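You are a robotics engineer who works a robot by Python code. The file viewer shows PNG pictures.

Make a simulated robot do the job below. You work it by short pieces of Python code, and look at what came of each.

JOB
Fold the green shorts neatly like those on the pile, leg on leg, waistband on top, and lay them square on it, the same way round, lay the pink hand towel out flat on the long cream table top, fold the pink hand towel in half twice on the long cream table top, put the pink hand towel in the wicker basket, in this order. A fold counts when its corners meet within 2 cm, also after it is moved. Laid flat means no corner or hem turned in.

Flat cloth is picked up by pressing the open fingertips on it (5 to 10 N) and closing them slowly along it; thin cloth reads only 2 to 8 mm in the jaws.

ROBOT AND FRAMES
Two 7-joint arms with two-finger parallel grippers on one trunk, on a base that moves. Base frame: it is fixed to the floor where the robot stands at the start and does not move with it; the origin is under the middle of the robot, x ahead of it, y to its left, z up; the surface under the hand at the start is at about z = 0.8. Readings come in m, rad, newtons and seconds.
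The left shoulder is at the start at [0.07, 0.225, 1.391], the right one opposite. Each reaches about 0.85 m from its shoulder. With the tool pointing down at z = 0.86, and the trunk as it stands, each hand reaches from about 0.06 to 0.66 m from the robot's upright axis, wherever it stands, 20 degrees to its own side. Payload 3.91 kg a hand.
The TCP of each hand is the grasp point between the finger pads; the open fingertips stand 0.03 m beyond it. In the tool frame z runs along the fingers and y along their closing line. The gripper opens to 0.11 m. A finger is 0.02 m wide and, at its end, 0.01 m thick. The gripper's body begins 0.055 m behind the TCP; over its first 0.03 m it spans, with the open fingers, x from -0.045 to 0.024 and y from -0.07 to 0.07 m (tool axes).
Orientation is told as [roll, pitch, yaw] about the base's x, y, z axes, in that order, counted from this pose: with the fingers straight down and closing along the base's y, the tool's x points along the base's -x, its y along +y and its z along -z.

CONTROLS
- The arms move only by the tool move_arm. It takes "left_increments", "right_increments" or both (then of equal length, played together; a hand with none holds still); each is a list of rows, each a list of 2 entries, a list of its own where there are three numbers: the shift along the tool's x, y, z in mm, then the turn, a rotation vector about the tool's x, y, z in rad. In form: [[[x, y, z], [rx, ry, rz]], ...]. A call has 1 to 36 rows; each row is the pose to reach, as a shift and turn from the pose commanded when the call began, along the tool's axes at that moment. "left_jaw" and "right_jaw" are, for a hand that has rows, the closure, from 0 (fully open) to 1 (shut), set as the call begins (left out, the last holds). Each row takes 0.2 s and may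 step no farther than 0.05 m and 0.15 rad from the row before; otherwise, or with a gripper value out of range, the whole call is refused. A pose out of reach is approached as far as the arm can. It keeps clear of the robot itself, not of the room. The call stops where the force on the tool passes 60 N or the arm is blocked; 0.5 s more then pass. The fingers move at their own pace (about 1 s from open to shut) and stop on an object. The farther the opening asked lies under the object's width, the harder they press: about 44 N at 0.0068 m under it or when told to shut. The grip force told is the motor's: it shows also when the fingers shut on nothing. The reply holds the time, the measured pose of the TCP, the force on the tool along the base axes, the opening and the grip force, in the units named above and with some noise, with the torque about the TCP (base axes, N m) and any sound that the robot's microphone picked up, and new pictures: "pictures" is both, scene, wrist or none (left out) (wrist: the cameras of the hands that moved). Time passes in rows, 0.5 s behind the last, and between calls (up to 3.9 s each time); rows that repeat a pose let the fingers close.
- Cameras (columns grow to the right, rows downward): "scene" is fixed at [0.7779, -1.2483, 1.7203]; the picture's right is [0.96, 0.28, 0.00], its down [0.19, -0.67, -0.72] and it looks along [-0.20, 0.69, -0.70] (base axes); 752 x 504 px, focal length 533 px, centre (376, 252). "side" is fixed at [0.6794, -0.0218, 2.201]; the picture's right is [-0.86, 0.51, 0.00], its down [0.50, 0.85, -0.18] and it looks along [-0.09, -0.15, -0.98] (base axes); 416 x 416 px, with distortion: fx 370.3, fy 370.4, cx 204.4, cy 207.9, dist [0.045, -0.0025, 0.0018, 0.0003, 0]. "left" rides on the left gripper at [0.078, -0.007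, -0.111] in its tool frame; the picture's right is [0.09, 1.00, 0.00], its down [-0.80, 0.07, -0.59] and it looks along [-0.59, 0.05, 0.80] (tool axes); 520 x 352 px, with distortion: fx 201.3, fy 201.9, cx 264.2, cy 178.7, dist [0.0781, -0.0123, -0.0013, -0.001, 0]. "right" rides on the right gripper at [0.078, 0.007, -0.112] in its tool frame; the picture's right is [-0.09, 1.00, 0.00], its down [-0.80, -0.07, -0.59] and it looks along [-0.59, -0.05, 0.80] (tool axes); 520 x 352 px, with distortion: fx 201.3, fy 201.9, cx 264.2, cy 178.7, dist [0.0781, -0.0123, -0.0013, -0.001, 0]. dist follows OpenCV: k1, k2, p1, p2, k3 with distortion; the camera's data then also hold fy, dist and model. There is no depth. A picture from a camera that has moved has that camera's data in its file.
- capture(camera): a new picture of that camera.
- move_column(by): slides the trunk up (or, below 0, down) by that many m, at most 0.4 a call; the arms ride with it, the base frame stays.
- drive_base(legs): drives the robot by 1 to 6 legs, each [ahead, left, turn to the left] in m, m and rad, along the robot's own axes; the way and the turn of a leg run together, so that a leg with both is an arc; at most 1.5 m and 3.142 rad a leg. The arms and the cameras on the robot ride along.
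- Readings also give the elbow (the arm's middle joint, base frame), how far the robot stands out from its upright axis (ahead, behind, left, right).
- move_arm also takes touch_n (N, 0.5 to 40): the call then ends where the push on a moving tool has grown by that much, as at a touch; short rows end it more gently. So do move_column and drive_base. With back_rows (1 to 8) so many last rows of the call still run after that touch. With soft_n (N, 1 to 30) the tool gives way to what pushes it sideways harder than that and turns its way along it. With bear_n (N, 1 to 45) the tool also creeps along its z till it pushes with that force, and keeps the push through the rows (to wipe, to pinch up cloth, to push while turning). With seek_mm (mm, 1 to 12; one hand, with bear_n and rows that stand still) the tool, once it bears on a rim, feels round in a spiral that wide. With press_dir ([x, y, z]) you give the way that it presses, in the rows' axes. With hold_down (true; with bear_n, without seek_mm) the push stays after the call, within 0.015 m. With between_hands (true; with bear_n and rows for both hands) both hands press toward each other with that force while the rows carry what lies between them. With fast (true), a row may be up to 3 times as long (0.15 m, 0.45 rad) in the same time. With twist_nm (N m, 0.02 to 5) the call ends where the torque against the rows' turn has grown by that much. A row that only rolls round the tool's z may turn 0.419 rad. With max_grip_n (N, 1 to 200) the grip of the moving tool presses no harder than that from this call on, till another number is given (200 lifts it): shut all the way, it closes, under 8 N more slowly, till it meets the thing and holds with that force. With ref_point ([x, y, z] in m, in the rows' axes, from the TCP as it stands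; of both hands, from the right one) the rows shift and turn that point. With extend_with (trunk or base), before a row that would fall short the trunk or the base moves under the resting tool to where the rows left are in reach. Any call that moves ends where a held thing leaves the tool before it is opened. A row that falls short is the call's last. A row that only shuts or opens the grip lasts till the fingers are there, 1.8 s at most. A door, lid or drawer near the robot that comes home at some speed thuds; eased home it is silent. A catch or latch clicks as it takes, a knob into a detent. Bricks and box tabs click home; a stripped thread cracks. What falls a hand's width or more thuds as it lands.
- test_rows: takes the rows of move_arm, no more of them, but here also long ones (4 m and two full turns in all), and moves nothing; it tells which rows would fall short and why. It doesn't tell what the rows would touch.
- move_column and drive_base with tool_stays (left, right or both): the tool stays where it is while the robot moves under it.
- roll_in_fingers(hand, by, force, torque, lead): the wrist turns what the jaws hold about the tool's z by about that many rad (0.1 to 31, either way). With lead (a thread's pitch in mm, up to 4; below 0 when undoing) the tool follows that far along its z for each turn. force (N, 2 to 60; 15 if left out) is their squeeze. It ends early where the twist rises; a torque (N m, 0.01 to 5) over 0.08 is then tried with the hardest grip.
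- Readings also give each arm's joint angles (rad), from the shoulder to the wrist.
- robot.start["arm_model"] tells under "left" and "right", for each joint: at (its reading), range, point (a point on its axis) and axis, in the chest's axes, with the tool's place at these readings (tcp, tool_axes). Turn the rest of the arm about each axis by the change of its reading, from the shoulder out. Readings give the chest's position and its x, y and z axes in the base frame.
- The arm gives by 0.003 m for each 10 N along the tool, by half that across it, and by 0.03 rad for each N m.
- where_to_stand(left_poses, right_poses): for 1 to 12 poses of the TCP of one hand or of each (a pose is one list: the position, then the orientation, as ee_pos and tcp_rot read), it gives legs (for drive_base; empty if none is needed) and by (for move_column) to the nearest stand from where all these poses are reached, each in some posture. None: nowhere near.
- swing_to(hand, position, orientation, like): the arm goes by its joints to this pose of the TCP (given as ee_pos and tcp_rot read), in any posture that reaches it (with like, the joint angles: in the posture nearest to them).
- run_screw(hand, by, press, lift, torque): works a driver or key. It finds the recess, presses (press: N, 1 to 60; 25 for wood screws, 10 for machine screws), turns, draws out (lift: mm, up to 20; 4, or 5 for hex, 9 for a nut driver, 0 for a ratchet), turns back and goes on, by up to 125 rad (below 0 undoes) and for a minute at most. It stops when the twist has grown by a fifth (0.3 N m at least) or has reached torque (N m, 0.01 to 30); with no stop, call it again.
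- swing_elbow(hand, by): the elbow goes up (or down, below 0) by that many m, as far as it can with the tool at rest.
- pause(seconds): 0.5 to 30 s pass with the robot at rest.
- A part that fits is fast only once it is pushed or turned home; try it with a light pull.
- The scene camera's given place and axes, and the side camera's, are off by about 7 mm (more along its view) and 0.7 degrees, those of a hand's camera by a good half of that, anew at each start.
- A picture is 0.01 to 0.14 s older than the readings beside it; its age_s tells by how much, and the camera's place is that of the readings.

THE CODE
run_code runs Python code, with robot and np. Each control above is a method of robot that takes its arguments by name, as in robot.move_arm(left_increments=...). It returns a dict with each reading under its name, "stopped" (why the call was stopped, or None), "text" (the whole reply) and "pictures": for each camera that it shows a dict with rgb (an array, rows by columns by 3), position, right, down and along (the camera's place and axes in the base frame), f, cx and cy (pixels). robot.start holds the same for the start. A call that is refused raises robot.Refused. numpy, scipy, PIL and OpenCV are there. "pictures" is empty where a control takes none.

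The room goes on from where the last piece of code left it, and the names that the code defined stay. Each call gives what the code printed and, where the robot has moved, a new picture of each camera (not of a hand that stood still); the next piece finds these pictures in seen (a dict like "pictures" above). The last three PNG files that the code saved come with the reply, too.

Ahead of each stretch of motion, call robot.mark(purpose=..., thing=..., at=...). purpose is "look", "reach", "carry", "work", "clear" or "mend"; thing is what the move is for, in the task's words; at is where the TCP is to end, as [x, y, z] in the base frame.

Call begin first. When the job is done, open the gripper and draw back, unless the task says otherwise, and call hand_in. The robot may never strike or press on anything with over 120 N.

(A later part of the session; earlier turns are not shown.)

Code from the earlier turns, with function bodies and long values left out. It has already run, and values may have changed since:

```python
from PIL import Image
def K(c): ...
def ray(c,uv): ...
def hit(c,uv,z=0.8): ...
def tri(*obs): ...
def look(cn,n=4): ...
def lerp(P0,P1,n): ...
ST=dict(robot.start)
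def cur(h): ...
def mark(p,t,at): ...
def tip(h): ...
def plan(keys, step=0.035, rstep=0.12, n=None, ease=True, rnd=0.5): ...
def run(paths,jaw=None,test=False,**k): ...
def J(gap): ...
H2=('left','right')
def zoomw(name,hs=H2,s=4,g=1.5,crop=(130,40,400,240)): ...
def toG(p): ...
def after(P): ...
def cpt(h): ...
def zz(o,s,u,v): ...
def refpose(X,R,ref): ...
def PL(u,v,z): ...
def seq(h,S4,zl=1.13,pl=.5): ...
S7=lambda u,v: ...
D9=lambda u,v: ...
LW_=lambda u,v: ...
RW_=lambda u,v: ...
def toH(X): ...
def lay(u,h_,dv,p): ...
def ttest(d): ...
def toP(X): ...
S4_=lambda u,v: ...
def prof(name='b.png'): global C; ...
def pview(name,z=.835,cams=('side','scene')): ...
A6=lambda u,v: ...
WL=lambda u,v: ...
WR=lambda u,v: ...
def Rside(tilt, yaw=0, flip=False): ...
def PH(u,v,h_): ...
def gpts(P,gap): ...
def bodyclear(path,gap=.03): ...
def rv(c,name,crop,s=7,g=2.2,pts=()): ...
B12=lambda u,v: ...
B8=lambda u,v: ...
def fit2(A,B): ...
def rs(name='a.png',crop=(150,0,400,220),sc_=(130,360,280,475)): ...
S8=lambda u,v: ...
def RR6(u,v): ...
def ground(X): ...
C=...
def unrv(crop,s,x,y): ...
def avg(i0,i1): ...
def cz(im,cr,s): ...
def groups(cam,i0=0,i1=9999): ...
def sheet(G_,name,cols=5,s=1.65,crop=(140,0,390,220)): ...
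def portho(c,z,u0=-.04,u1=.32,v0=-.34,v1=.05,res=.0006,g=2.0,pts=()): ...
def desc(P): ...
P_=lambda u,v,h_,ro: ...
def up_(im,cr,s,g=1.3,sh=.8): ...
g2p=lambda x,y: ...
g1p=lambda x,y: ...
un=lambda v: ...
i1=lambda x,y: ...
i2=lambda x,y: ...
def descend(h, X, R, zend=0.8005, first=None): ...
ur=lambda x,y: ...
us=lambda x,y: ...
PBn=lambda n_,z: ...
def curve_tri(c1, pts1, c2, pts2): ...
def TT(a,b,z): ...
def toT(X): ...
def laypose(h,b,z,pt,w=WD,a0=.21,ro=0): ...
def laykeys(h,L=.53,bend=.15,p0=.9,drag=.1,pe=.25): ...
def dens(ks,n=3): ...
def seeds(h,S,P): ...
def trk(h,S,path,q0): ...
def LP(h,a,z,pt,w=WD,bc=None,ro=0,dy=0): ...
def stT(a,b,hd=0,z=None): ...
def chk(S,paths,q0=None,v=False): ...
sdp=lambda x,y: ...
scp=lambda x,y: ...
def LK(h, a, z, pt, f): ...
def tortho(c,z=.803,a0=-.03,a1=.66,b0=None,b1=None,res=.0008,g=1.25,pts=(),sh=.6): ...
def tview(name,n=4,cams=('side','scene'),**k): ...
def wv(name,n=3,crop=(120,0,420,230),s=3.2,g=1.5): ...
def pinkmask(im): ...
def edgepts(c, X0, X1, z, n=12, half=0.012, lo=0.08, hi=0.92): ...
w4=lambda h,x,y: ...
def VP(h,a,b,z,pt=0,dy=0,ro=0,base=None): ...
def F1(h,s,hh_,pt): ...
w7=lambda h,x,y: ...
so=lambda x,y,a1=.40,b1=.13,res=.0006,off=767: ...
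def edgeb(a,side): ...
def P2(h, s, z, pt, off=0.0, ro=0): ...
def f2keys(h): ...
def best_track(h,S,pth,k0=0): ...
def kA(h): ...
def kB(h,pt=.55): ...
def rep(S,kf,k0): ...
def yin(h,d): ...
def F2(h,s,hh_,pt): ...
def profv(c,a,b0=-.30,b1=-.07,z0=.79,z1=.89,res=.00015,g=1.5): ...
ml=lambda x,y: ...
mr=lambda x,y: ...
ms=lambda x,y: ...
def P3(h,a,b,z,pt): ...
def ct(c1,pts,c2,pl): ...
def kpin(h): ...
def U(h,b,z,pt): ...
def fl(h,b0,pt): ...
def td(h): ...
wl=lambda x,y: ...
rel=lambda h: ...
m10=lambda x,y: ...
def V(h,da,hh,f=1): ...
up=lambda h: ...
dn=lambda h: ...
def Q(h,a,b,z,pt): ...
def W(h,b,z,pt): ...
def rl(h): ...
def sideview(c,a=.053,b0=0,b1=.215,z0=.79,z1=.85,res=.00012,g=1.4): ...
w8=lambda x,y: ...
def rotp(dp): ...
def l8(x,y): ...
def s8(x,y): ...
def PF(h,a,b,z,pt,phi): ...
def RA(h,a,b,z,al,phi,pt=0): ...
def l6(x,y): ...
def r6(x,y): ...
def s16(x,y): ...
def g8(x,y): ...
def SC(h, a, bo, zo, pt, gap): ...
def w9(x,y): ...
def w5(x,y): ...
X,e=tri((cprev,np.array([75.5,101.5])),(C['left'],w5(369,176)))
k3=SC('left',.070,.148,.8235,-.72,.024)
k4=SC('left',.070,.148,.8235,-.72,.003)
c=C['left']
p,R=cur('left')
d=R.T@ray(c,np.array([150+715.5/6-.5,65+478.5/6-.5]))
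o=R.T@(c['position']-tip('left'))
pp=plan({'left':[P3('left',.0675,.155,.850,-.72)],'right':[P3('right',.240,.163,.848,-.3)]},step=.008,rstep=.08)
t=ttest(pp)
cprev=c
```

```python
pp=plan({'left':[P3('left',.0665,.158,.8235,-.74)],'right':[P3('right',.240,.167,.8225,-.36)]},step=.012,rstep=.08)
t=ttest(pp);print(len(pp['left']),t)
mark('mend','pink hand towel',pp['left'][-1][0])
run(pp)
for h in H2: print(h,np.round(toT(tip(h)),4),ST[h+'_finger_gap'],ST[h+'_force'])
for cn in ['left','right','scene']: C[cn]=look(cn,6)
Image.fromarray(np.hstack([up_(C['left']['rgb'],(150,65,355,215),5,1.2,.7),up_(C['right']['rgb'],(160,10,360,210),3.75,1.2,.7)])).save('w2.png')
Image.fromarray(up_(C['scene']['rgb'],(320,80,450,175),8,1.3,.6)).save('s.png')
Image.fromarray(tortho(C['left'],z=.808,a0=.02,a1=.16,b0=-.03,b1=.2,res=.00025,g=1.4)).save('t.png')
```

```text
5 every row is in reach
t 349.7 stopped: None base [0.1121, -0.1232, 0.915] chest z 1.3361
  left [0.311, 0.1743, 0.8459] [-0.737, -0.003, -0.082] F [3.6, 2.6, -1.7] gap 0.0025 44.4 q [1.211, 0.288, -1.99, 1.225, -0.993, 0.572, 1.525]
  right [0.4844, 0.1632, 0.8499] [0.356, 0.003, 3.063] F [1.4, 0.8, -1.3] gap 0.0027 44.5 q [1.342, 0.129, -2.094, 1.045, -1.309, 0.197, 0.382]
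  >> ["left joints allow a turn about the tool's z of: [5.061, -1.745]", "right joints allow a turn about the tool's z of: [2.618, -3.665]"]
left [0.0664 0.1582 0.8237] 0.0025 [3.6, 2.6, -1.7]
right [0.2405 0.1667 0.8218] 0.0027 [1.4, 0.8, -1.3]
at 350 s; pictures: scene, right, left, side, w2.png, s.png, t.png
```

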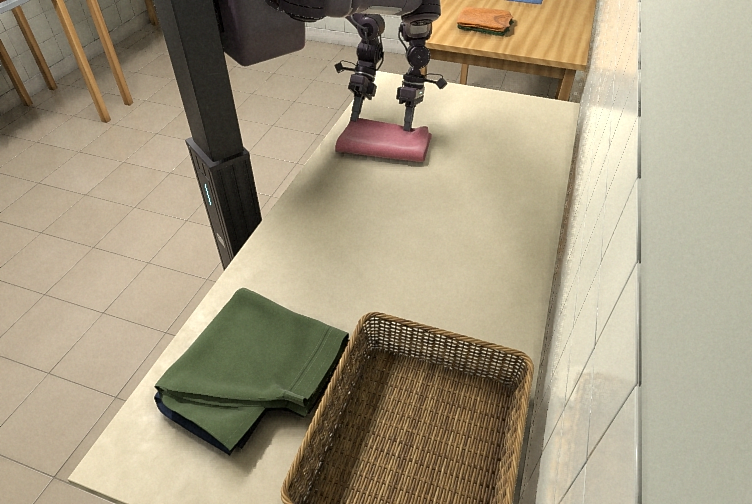

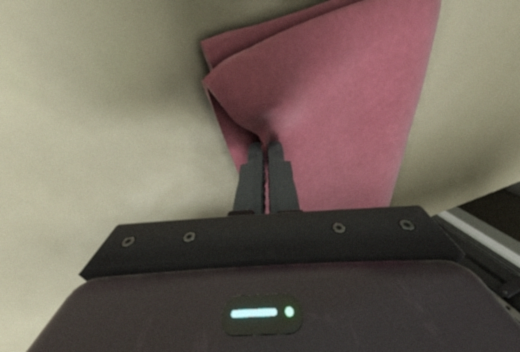

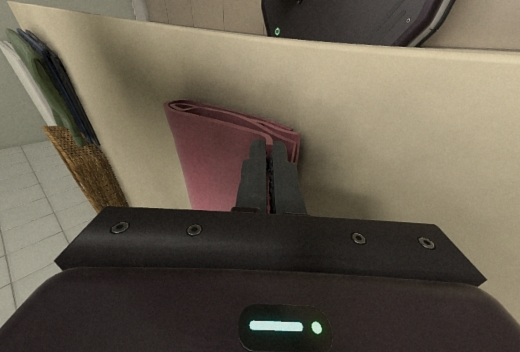

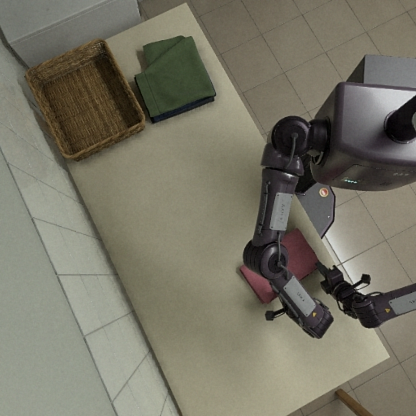

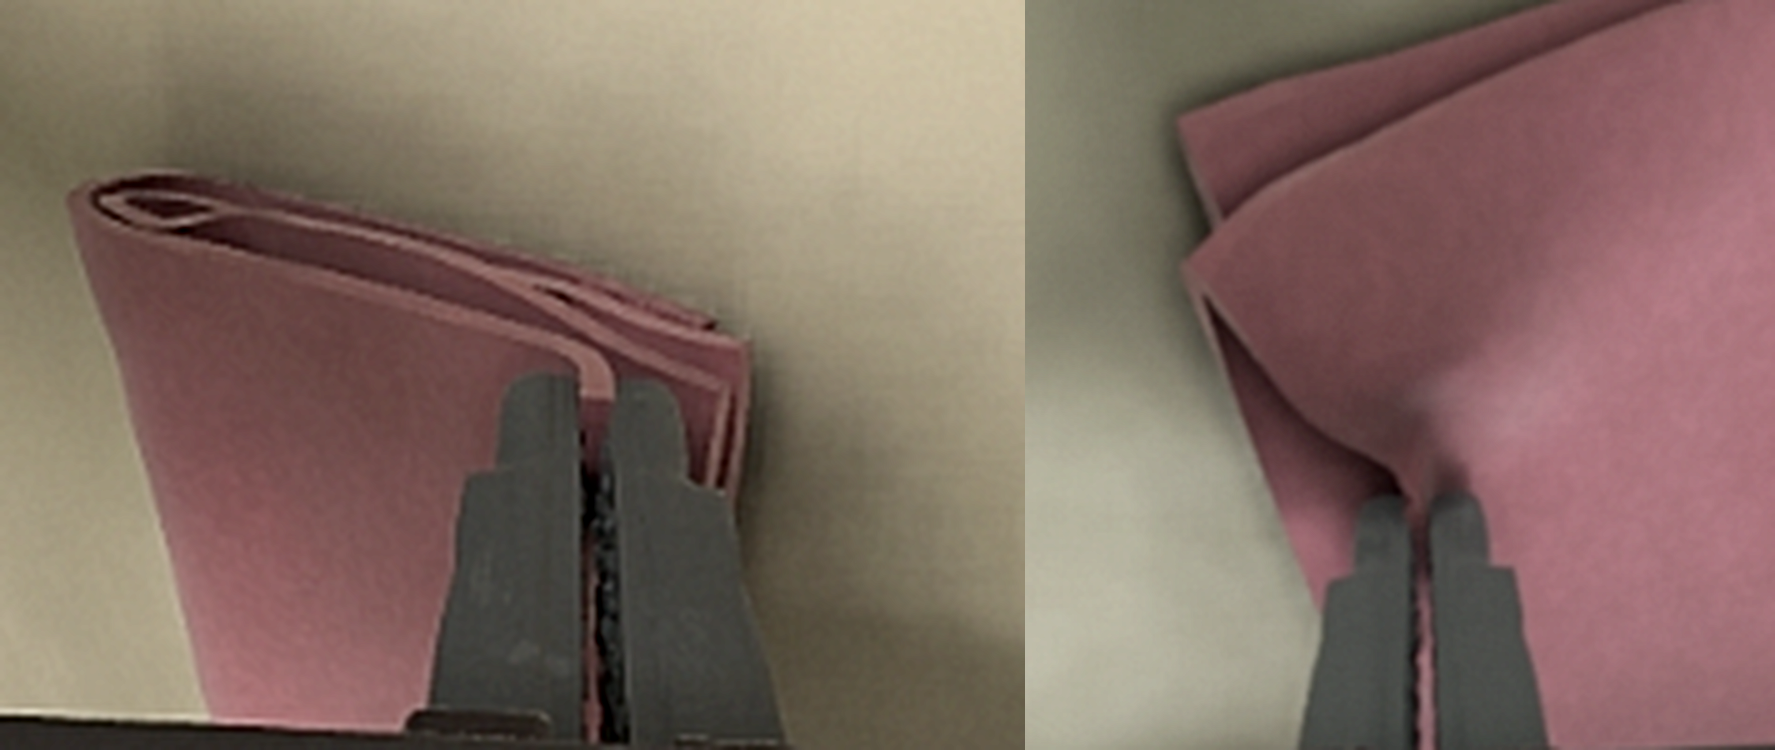

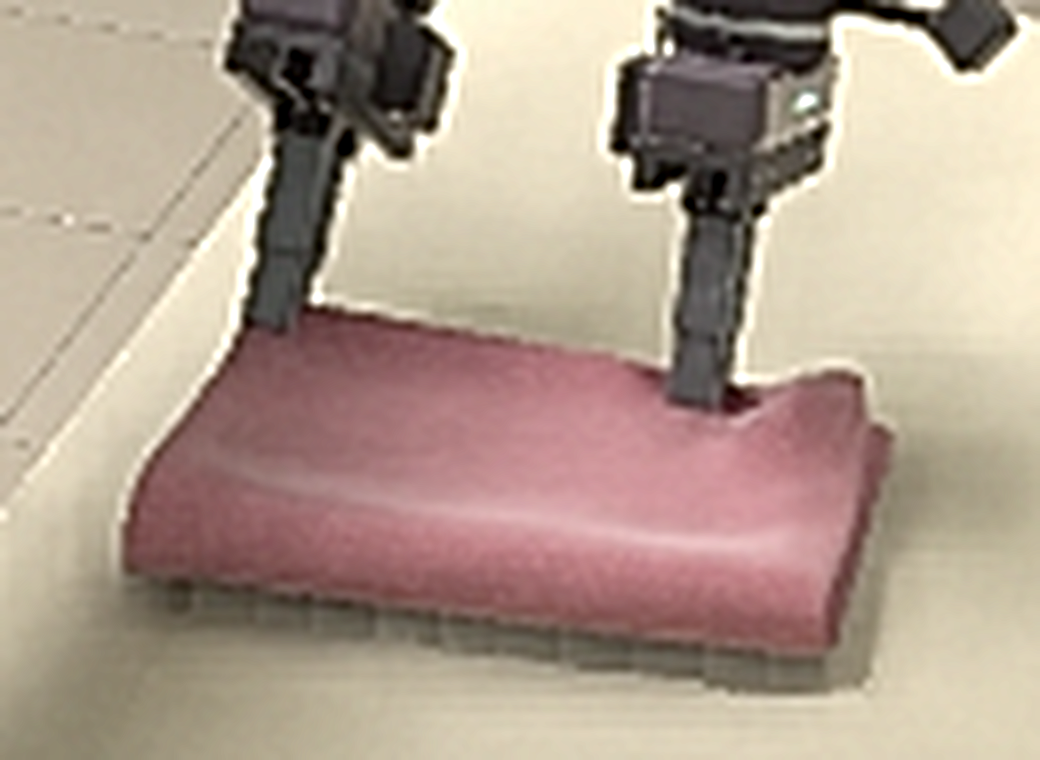

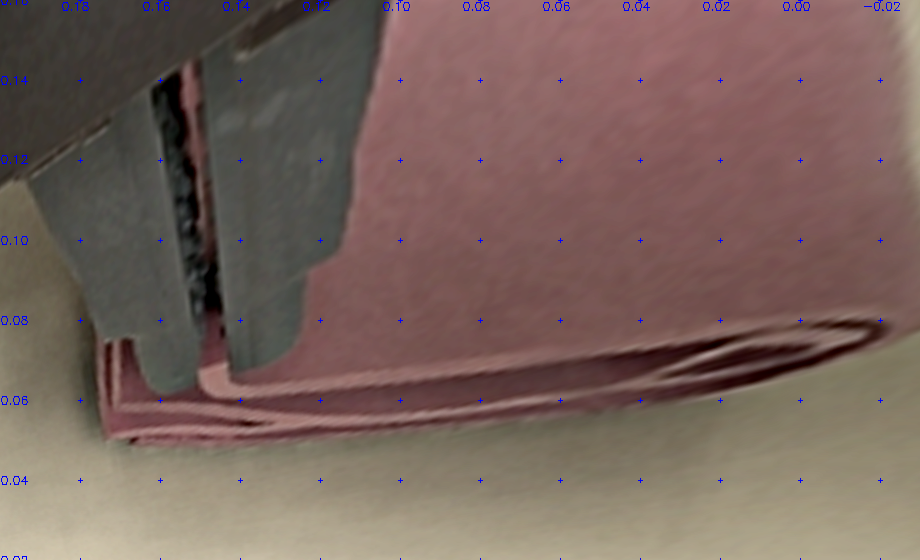

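```python
l0=SC('left',.0665,.1595,.823,-.74,.02)
pL=lerp(cur('left'),l0,3)[1:]+[l0]+lerp(l0,P3('left',.068,.176,.846,-.6),3)[1:]+lerp(P3('left',.068,.176,.846,-.6),P3('left',.082,.178,.872,-.2),5)[1:]
r1=P3('right',.240,.170,.827,-.36);r2=P3('right',.243,.188,.848,-.3)
pR=lerp(cur('right'),r1,3)[1:]+[r1]+lerp(r1,r2,3)[1:]+lerp(r2,P3('right',.275,.19,.885,-.05),5)[1:]
pp={'left':pL,'right':pR};t=ttest(pp);print(len(pL),len(pR),t)
if t.startswith('every'):
    mark('clear','pink hand towel',pL[-1][0])
    run(pp,jaw={'left':J(.024),'right':J(.03)})
    for cn in ['left','right','scene']: C[cn]=look(cn,8)
    Image.fromarray(np.hstack([up_(C['left']['rgb'],(200,60,320,180),7,1.2,.7),up_(C['right']['rgb'],(200,40,380,220),14/3,1.2,.7)])).save('w2.png')
    Image.fromarray(up_(C['scene']['rgb'],(320,80,450,175),8,1.3,.6)).save('s.png')
    Image.fromarray(tortho(C['left'],z=.812,a0=.02,a1=.2,b0=-.04,b1=.22,res=.00025,g=1.4)).save('t.png')
```

```text
9 9 every row is in reach
t 352.6 stopped: None base [0.1121, -0.1232, 0.915] chest z 1.3354
  left [0.3268, 0.1788, 0.902] [-0.201, 0.005, -0.079] F [1.6, 1.0, -1.7] gap 0.0245 0.0 q [1.396, 0.302, -1.939, 1.66, -1.1, -0.016, 1.913]
  right [0.5196, 0.1752, 0.9156] [0.058, -0.002, 3.058] F [1.7, 0.8, -1.5] gap 0.0297 0.2 q [1.524, 0.464, -2.025, 1.492, -1.141, 0.017, 0.471]
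  >> ["left joints allow a turn about the tool's z of: [5.236, -1.222]", "right joints allow a turn about the tool's z of: [2.618, -3.665]"]
at 353 s; pictures: scene, right, left, side, w2.png, s.png, t.png
```

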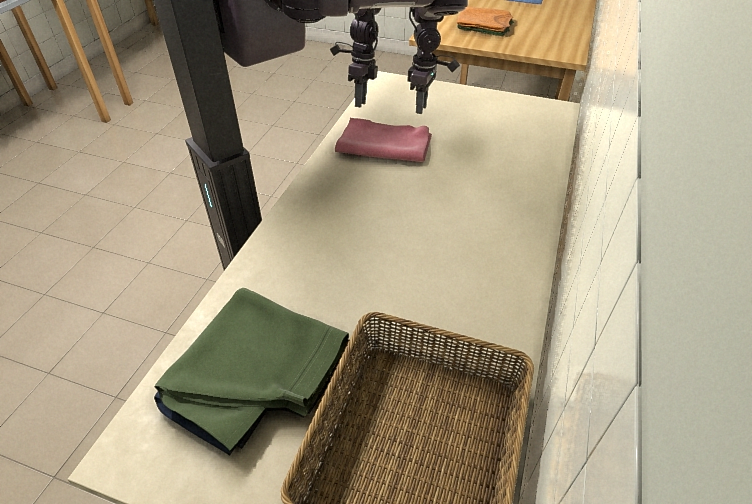

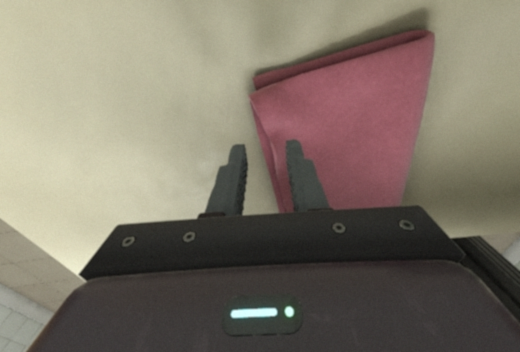

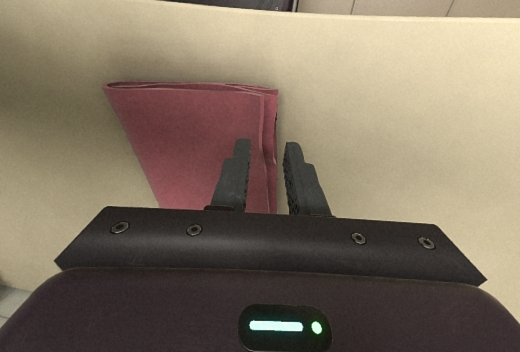

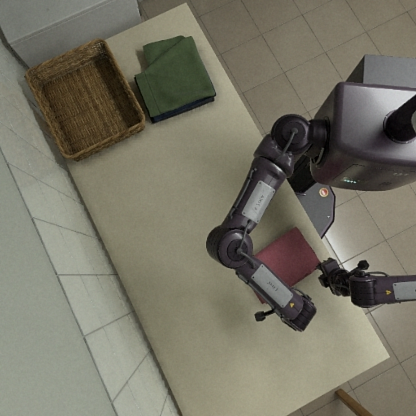

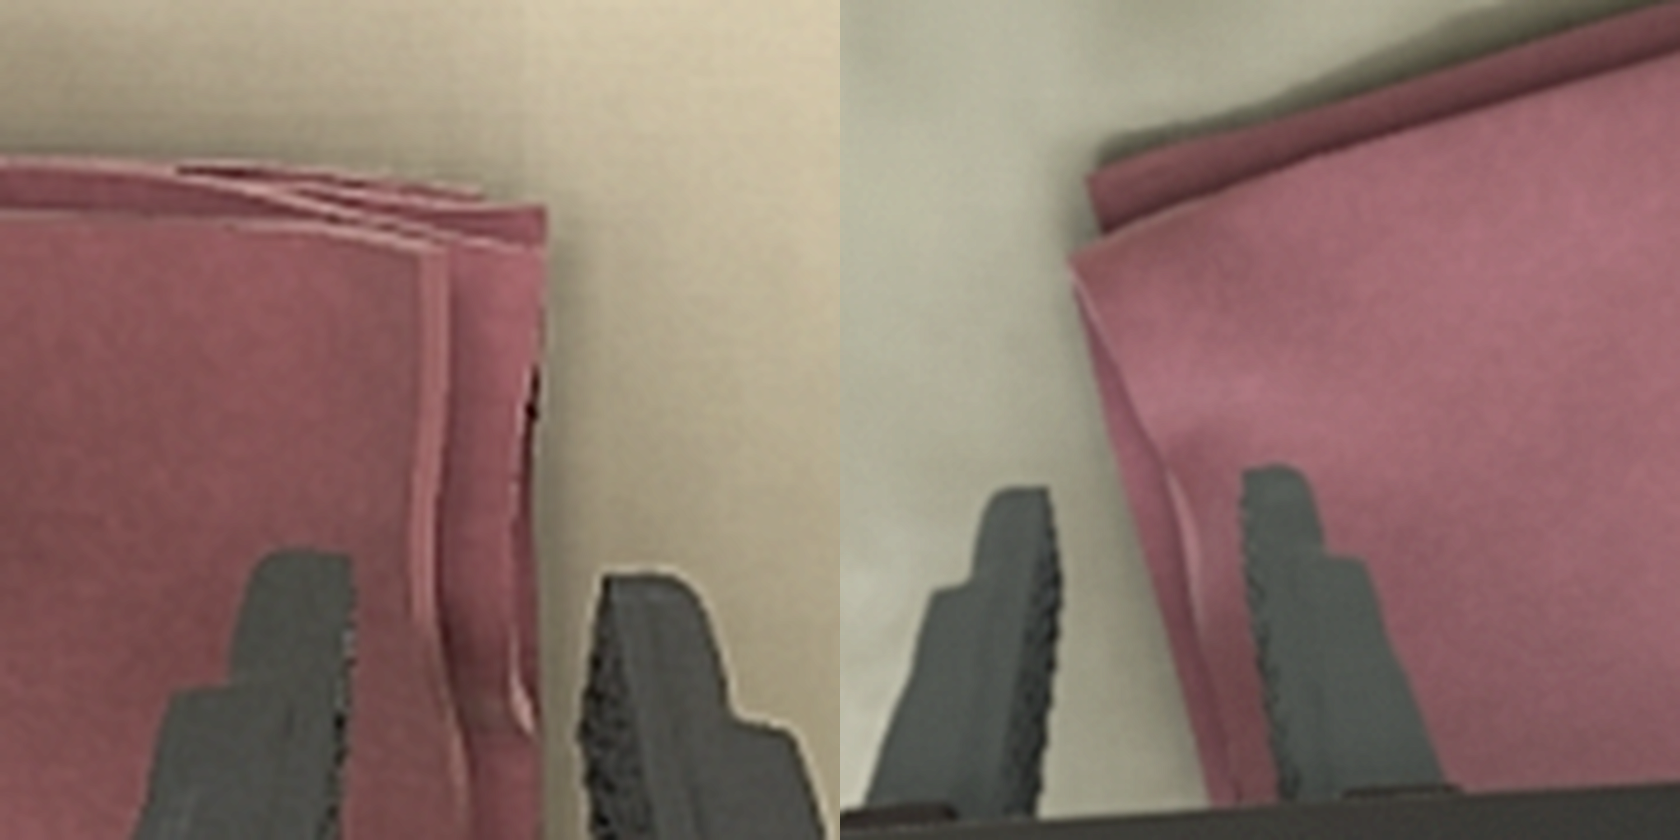

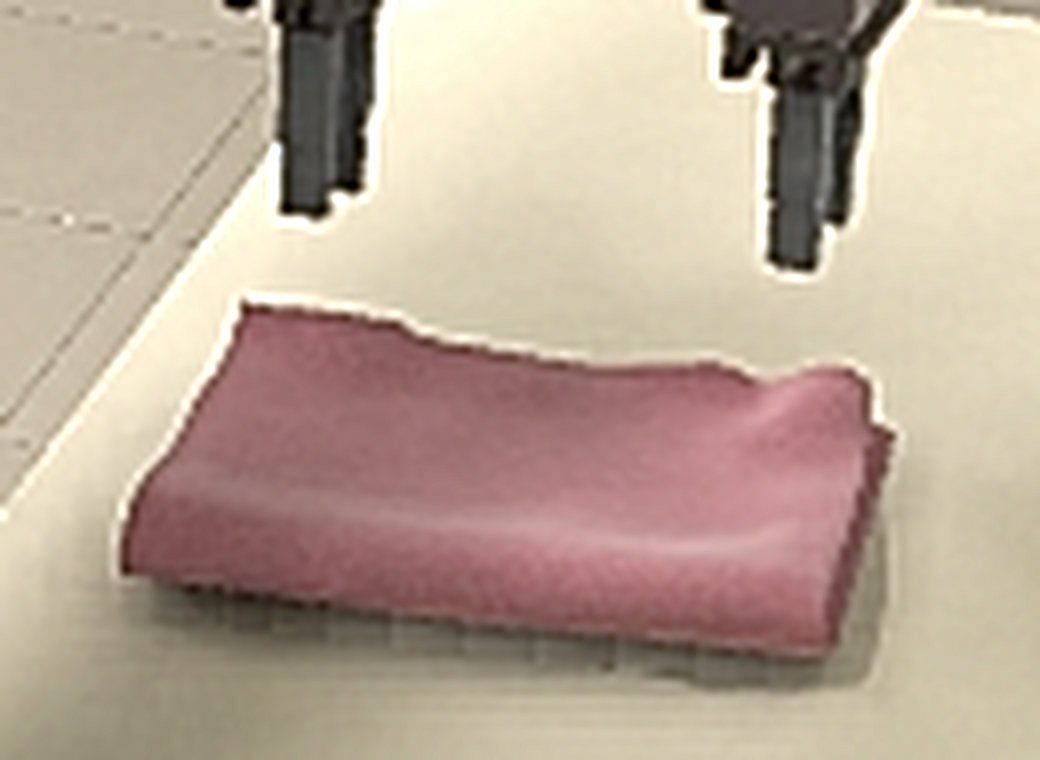

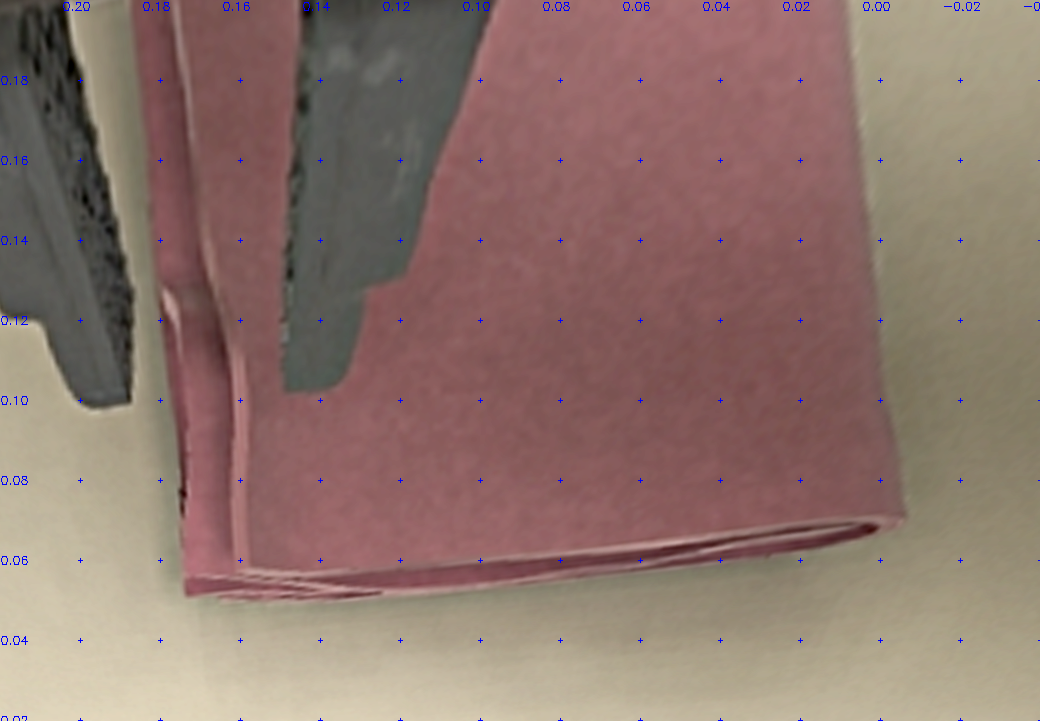

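```python
c=C['left'];print(toT(c['position']))
def w7b(x,y): return np.array([200+(x+.5)/7-.5,60+(y+.5)/7-.5])
for nm,xy,z in [('C',(486,192),.8035),('B',(548,207),.8085),('A',(543,248),.8135),('A',(543,248),.822)]:
    print(nm,z,np.round(toT(hit(c,w7b(*xy),z)),4))
for l in[(420,255),(446,250)]:
    X,e=tri((c,w7b(*l)),(C['scene'],s8(240,302)));print('D',np.round(toT(X),4),e)
def r47(x,y): return np.array([200+(x-840+.5)/(14/3)-.5,40+(y+.5)/(14/3)-.5])
X,e=tri((C['right'],r47(1068,262)),(C['scene'],s8(868,388)));print('top tube',np.round(toT(X),4),e)
X,e=tri((C['right'],r47(1086,175)),(C['scene'],s8(895,432)));print('bot tube',np.round(toT(X),4),e)
tview('t.png',6,a0=-.03,a1=.40,b0=-.05,b1=.30,res=.0006,z=.816)
```

```text
[0.01   0.1979 1.0051]
C 0.8035 [0.0518 0.1645 0.8035]
B 0.8085 [0.0517 0.1736 0.8085]
A 0.8135 [0.0554 0.1741 0.8135]
A 0.822 [0.0534 0.1751 0.822 ]
D [0.0532 0.1617 0.8317] [array([-0.1, -0.4]), array([ 0.1, -0. ])]
D [0.0524 0.1644 0.8301] [array([-0.2, -0.7]), array([ 0.2, -0.1])]
top tube [0.3011 0.198  0.8222] [array([0.5, 2.3]), array([0.6, 0.2])]
bot tube [0.314  0.1922 0.809 ] [array([0.4, 1.7]), array([0.5, 0.1])]
at 353 s; pictures: t.png
```

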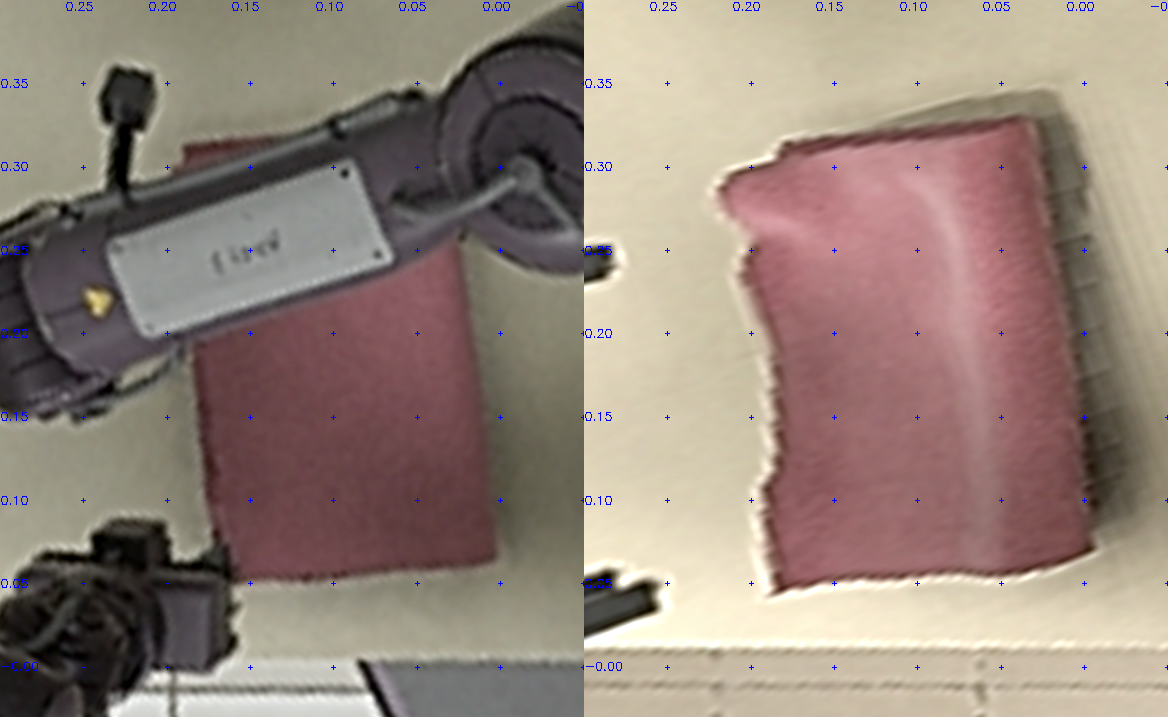

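```python
def col(h,a,b,zs,pt=0): return [P3(h,a,b,z,pt) for z in zs]
pL=lerp(cur('left'),P3('left',.106,.168,.842,0),4)[1:]+col('left',.106,.168,[.826,.817,.8135,.8135,.8135])
pR=lerp(cur('right'),P3('right',.286,.180,.850,0),4)[1:]+[P3('right',.288,.180,.835,0)]+col('right',.291,.180,[.822,.8145,.8145,.8145])
pp={'left':pL,'right':pR};t=ttest(pp);print(t)
if t.startswith('every'):
    mark('work','pink hand towel',pL[-1][0])
    run(pp,jaw={'left':J(.004),'right':J(.004)})
    for h in H2: print(h,np.round(toT(tip(h)),4),ST[h+'_finger_gap'],ST[h+'_force'])
    for cn in ['left','right','scene']: C[cn]=look(cn,8)
    Image.fromarray(np.hstack([up_(C['left']['rgb'],(200,40,340,180),6,1.2,.7),up_(C['right']['rgb'],(200,40,380,220),14/3,1.2,.7)])).save('w2.png')
    Image.fromarray(up_(C['scene']['rgb'],(320,80,450,175),8,1.3,.6)).save('s.png')
```

```text
every row is in reach
t 354.7 stopped: None base [0.112, -0.1232, 0.915] chest z 1.3354
  left [0.3498, 0.1611, 0.8442] [0.0, 0.0, -0.079] F [0.8, 1.5, 3.4] gap 0.0038 0.0 q [1.311, 0.089, -2.046, 1.508, -1.058, -0.232, 1.995]
  right [0.5352, 0.1634, 0.845] [-0.002, -0.002, 3.058] F [0.1, 2.1, 2.5] gap 0.0034 0.1 q [1.388, 0.483, -2.077, 1.398, -0.956, -0.068, 0.368]
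  >> ["left joints allow a turn about the tool's z of: [5.411, -1.396]", "right joints allow a turn about the tool's z of: [2.967, -3.665]"]
left [0.1063 0.1674 0.8142] 0.0038 [0.8, 1.5, 3.4]
right [0.2912 0.1803 0.815 ] 0.0034 [0.1, 2.1, 2.5]
at 355 s; pictures: scene, right, left, side, w2.png, s.png
```

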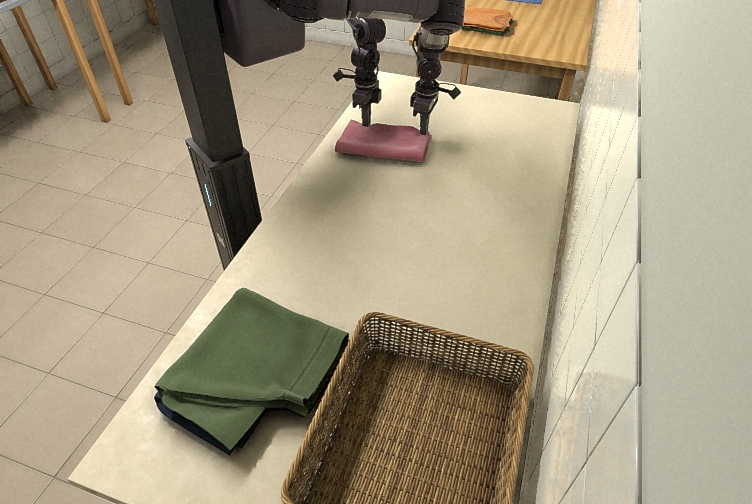

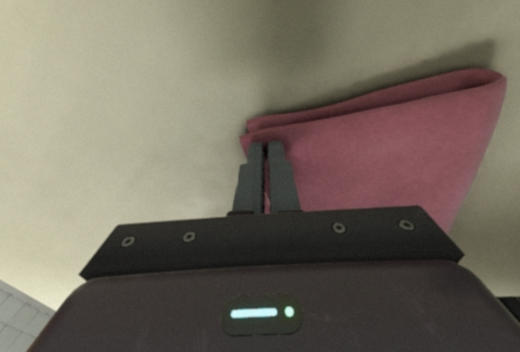

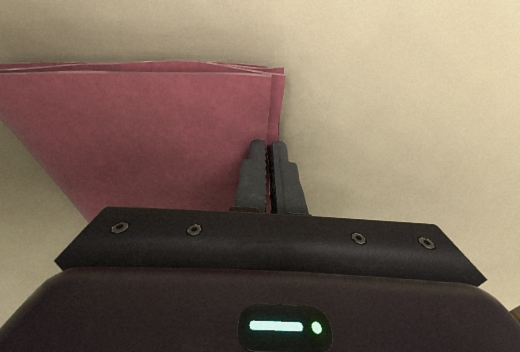

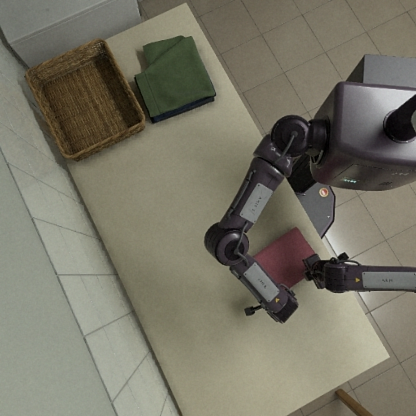

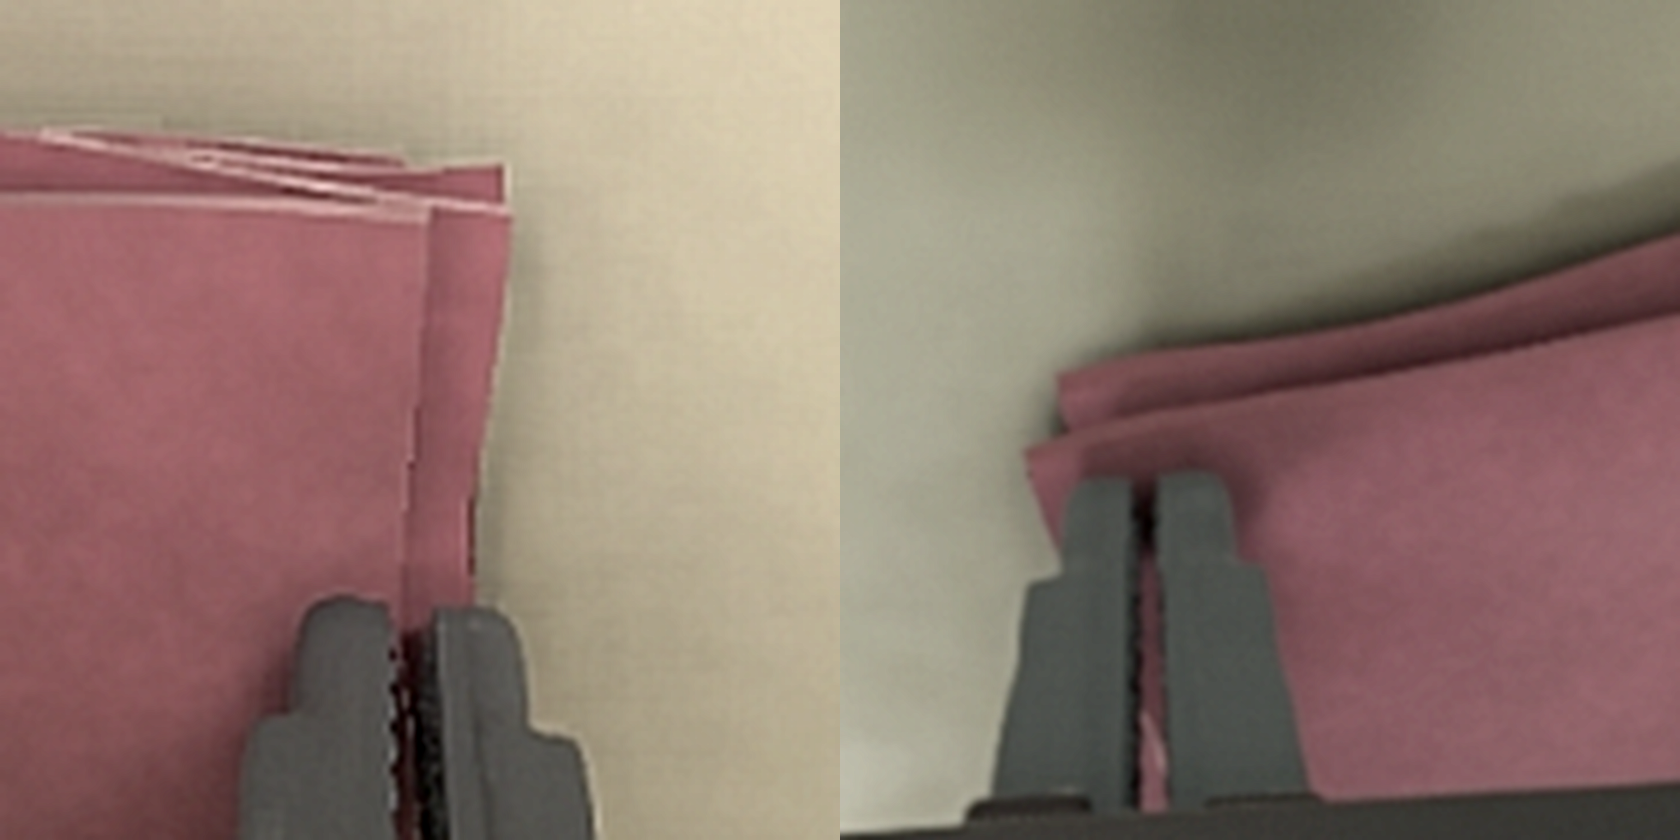

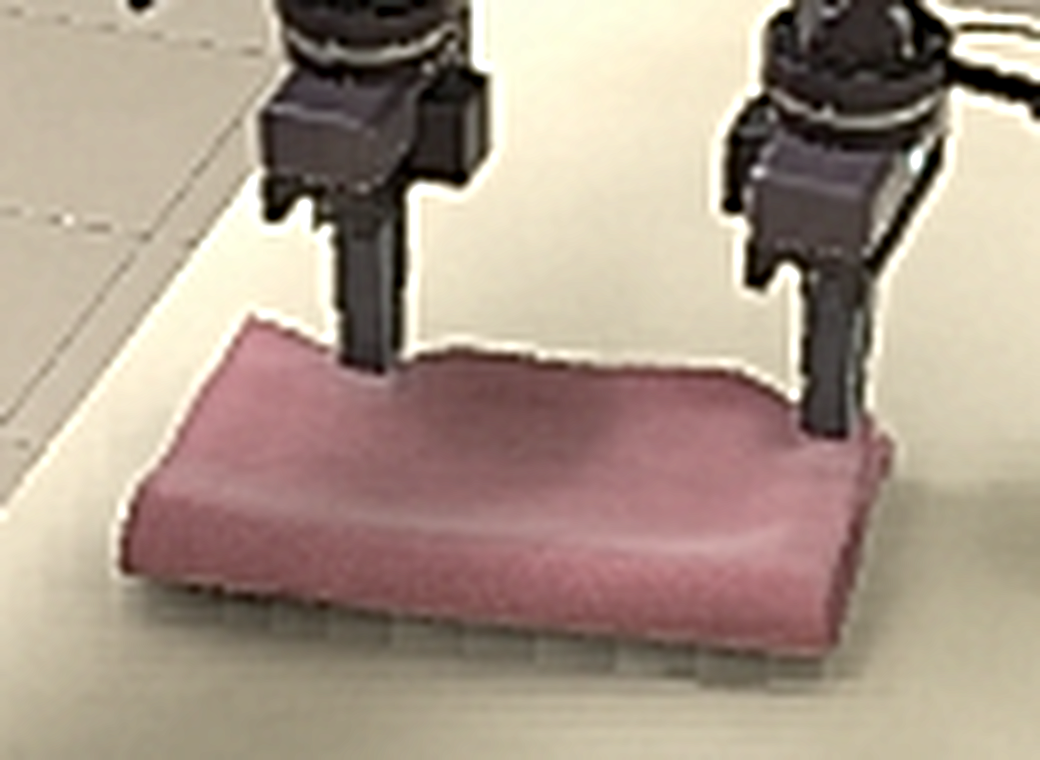

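```python
pL=[P3('left',.106,.168,.824,0),P3('left',.098,.167,.836,0),P3('left',.075,.165,.838,0),P3('left',.063,.164,.832,0)]+col('left',.062,.164,[.820,.8135,.8135,.8135,.826,.846])+[P3('left',.072,.166,.868,0)]
pR=[P3('right',.291,.180,.826,0),P3('right',.282,.180,.842,0),P3('right',.252,.179,.843,0),P3('right',.238,.178,.834,0)]+col('right',.237,.178,[.821,.814,.814,.814,.826,.848])+[P3('right',.262,.176,.872,0)]
pp={'left':pL,'right':pR};t=ttest(pp);print(t)
if t.startswith('every'):
    mark('work','pink hand towel',pL[-1][0])
    cprev=C['left']
    run(pp,jaw={'left':J(.004),'right':J(.004)})
    for cn in ['left','right','scene']: C[cn]=look(cn,8)
    Image.fromarray(np.hstack([up_(C['left']['rgb'],(200,60,320,180),7,1.2,.7),up_(C['right']['rgb'],(200,40,380,220),14/3,1.2,.7)])).save('w2.png')
    Image.fromarray(up_(C['scene']['rgb'],(320,80,450,175),8,1.3,.6)).save('s.png')
    Image.fromarray(tortho(C['left'],z=.812,a0=.02,a1=.2,b0=-.04,b1=.22,res=.00025,g=1.4)).save('t.png')
```

```text
every row is in reach
t 357.5 stopped: None base [0.1121, -0.1232, 0.915] chest z 1.3357
  left [0.3148, 0.1624, 0.8976] [0.0, -0.004, -0.085] F [0.4, 0.1, -0.6] gap 0.0039 0.0 q [1.421, 0.218, -2.007, 1.777, -1.134, -0.243, 2.105]
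  right [0.5055, 0.1604, 0.9011] [-0.002, 0.0, 3.058] F [1.9, 0.4, -0.5] gap 0.0034 0.0 q [1.485, 0.529, -2.021, 1.6, -1.075, -0.094, 0.501]
  >> ["left joints allow a turn about the tool's z of: [5.411, -1.047]", "right joints allow a turn about the tool's z of: [2.618, -3.665]"]
at 358 s; pictures: scene, right, left, side, w2.png, s.png, t.png
```

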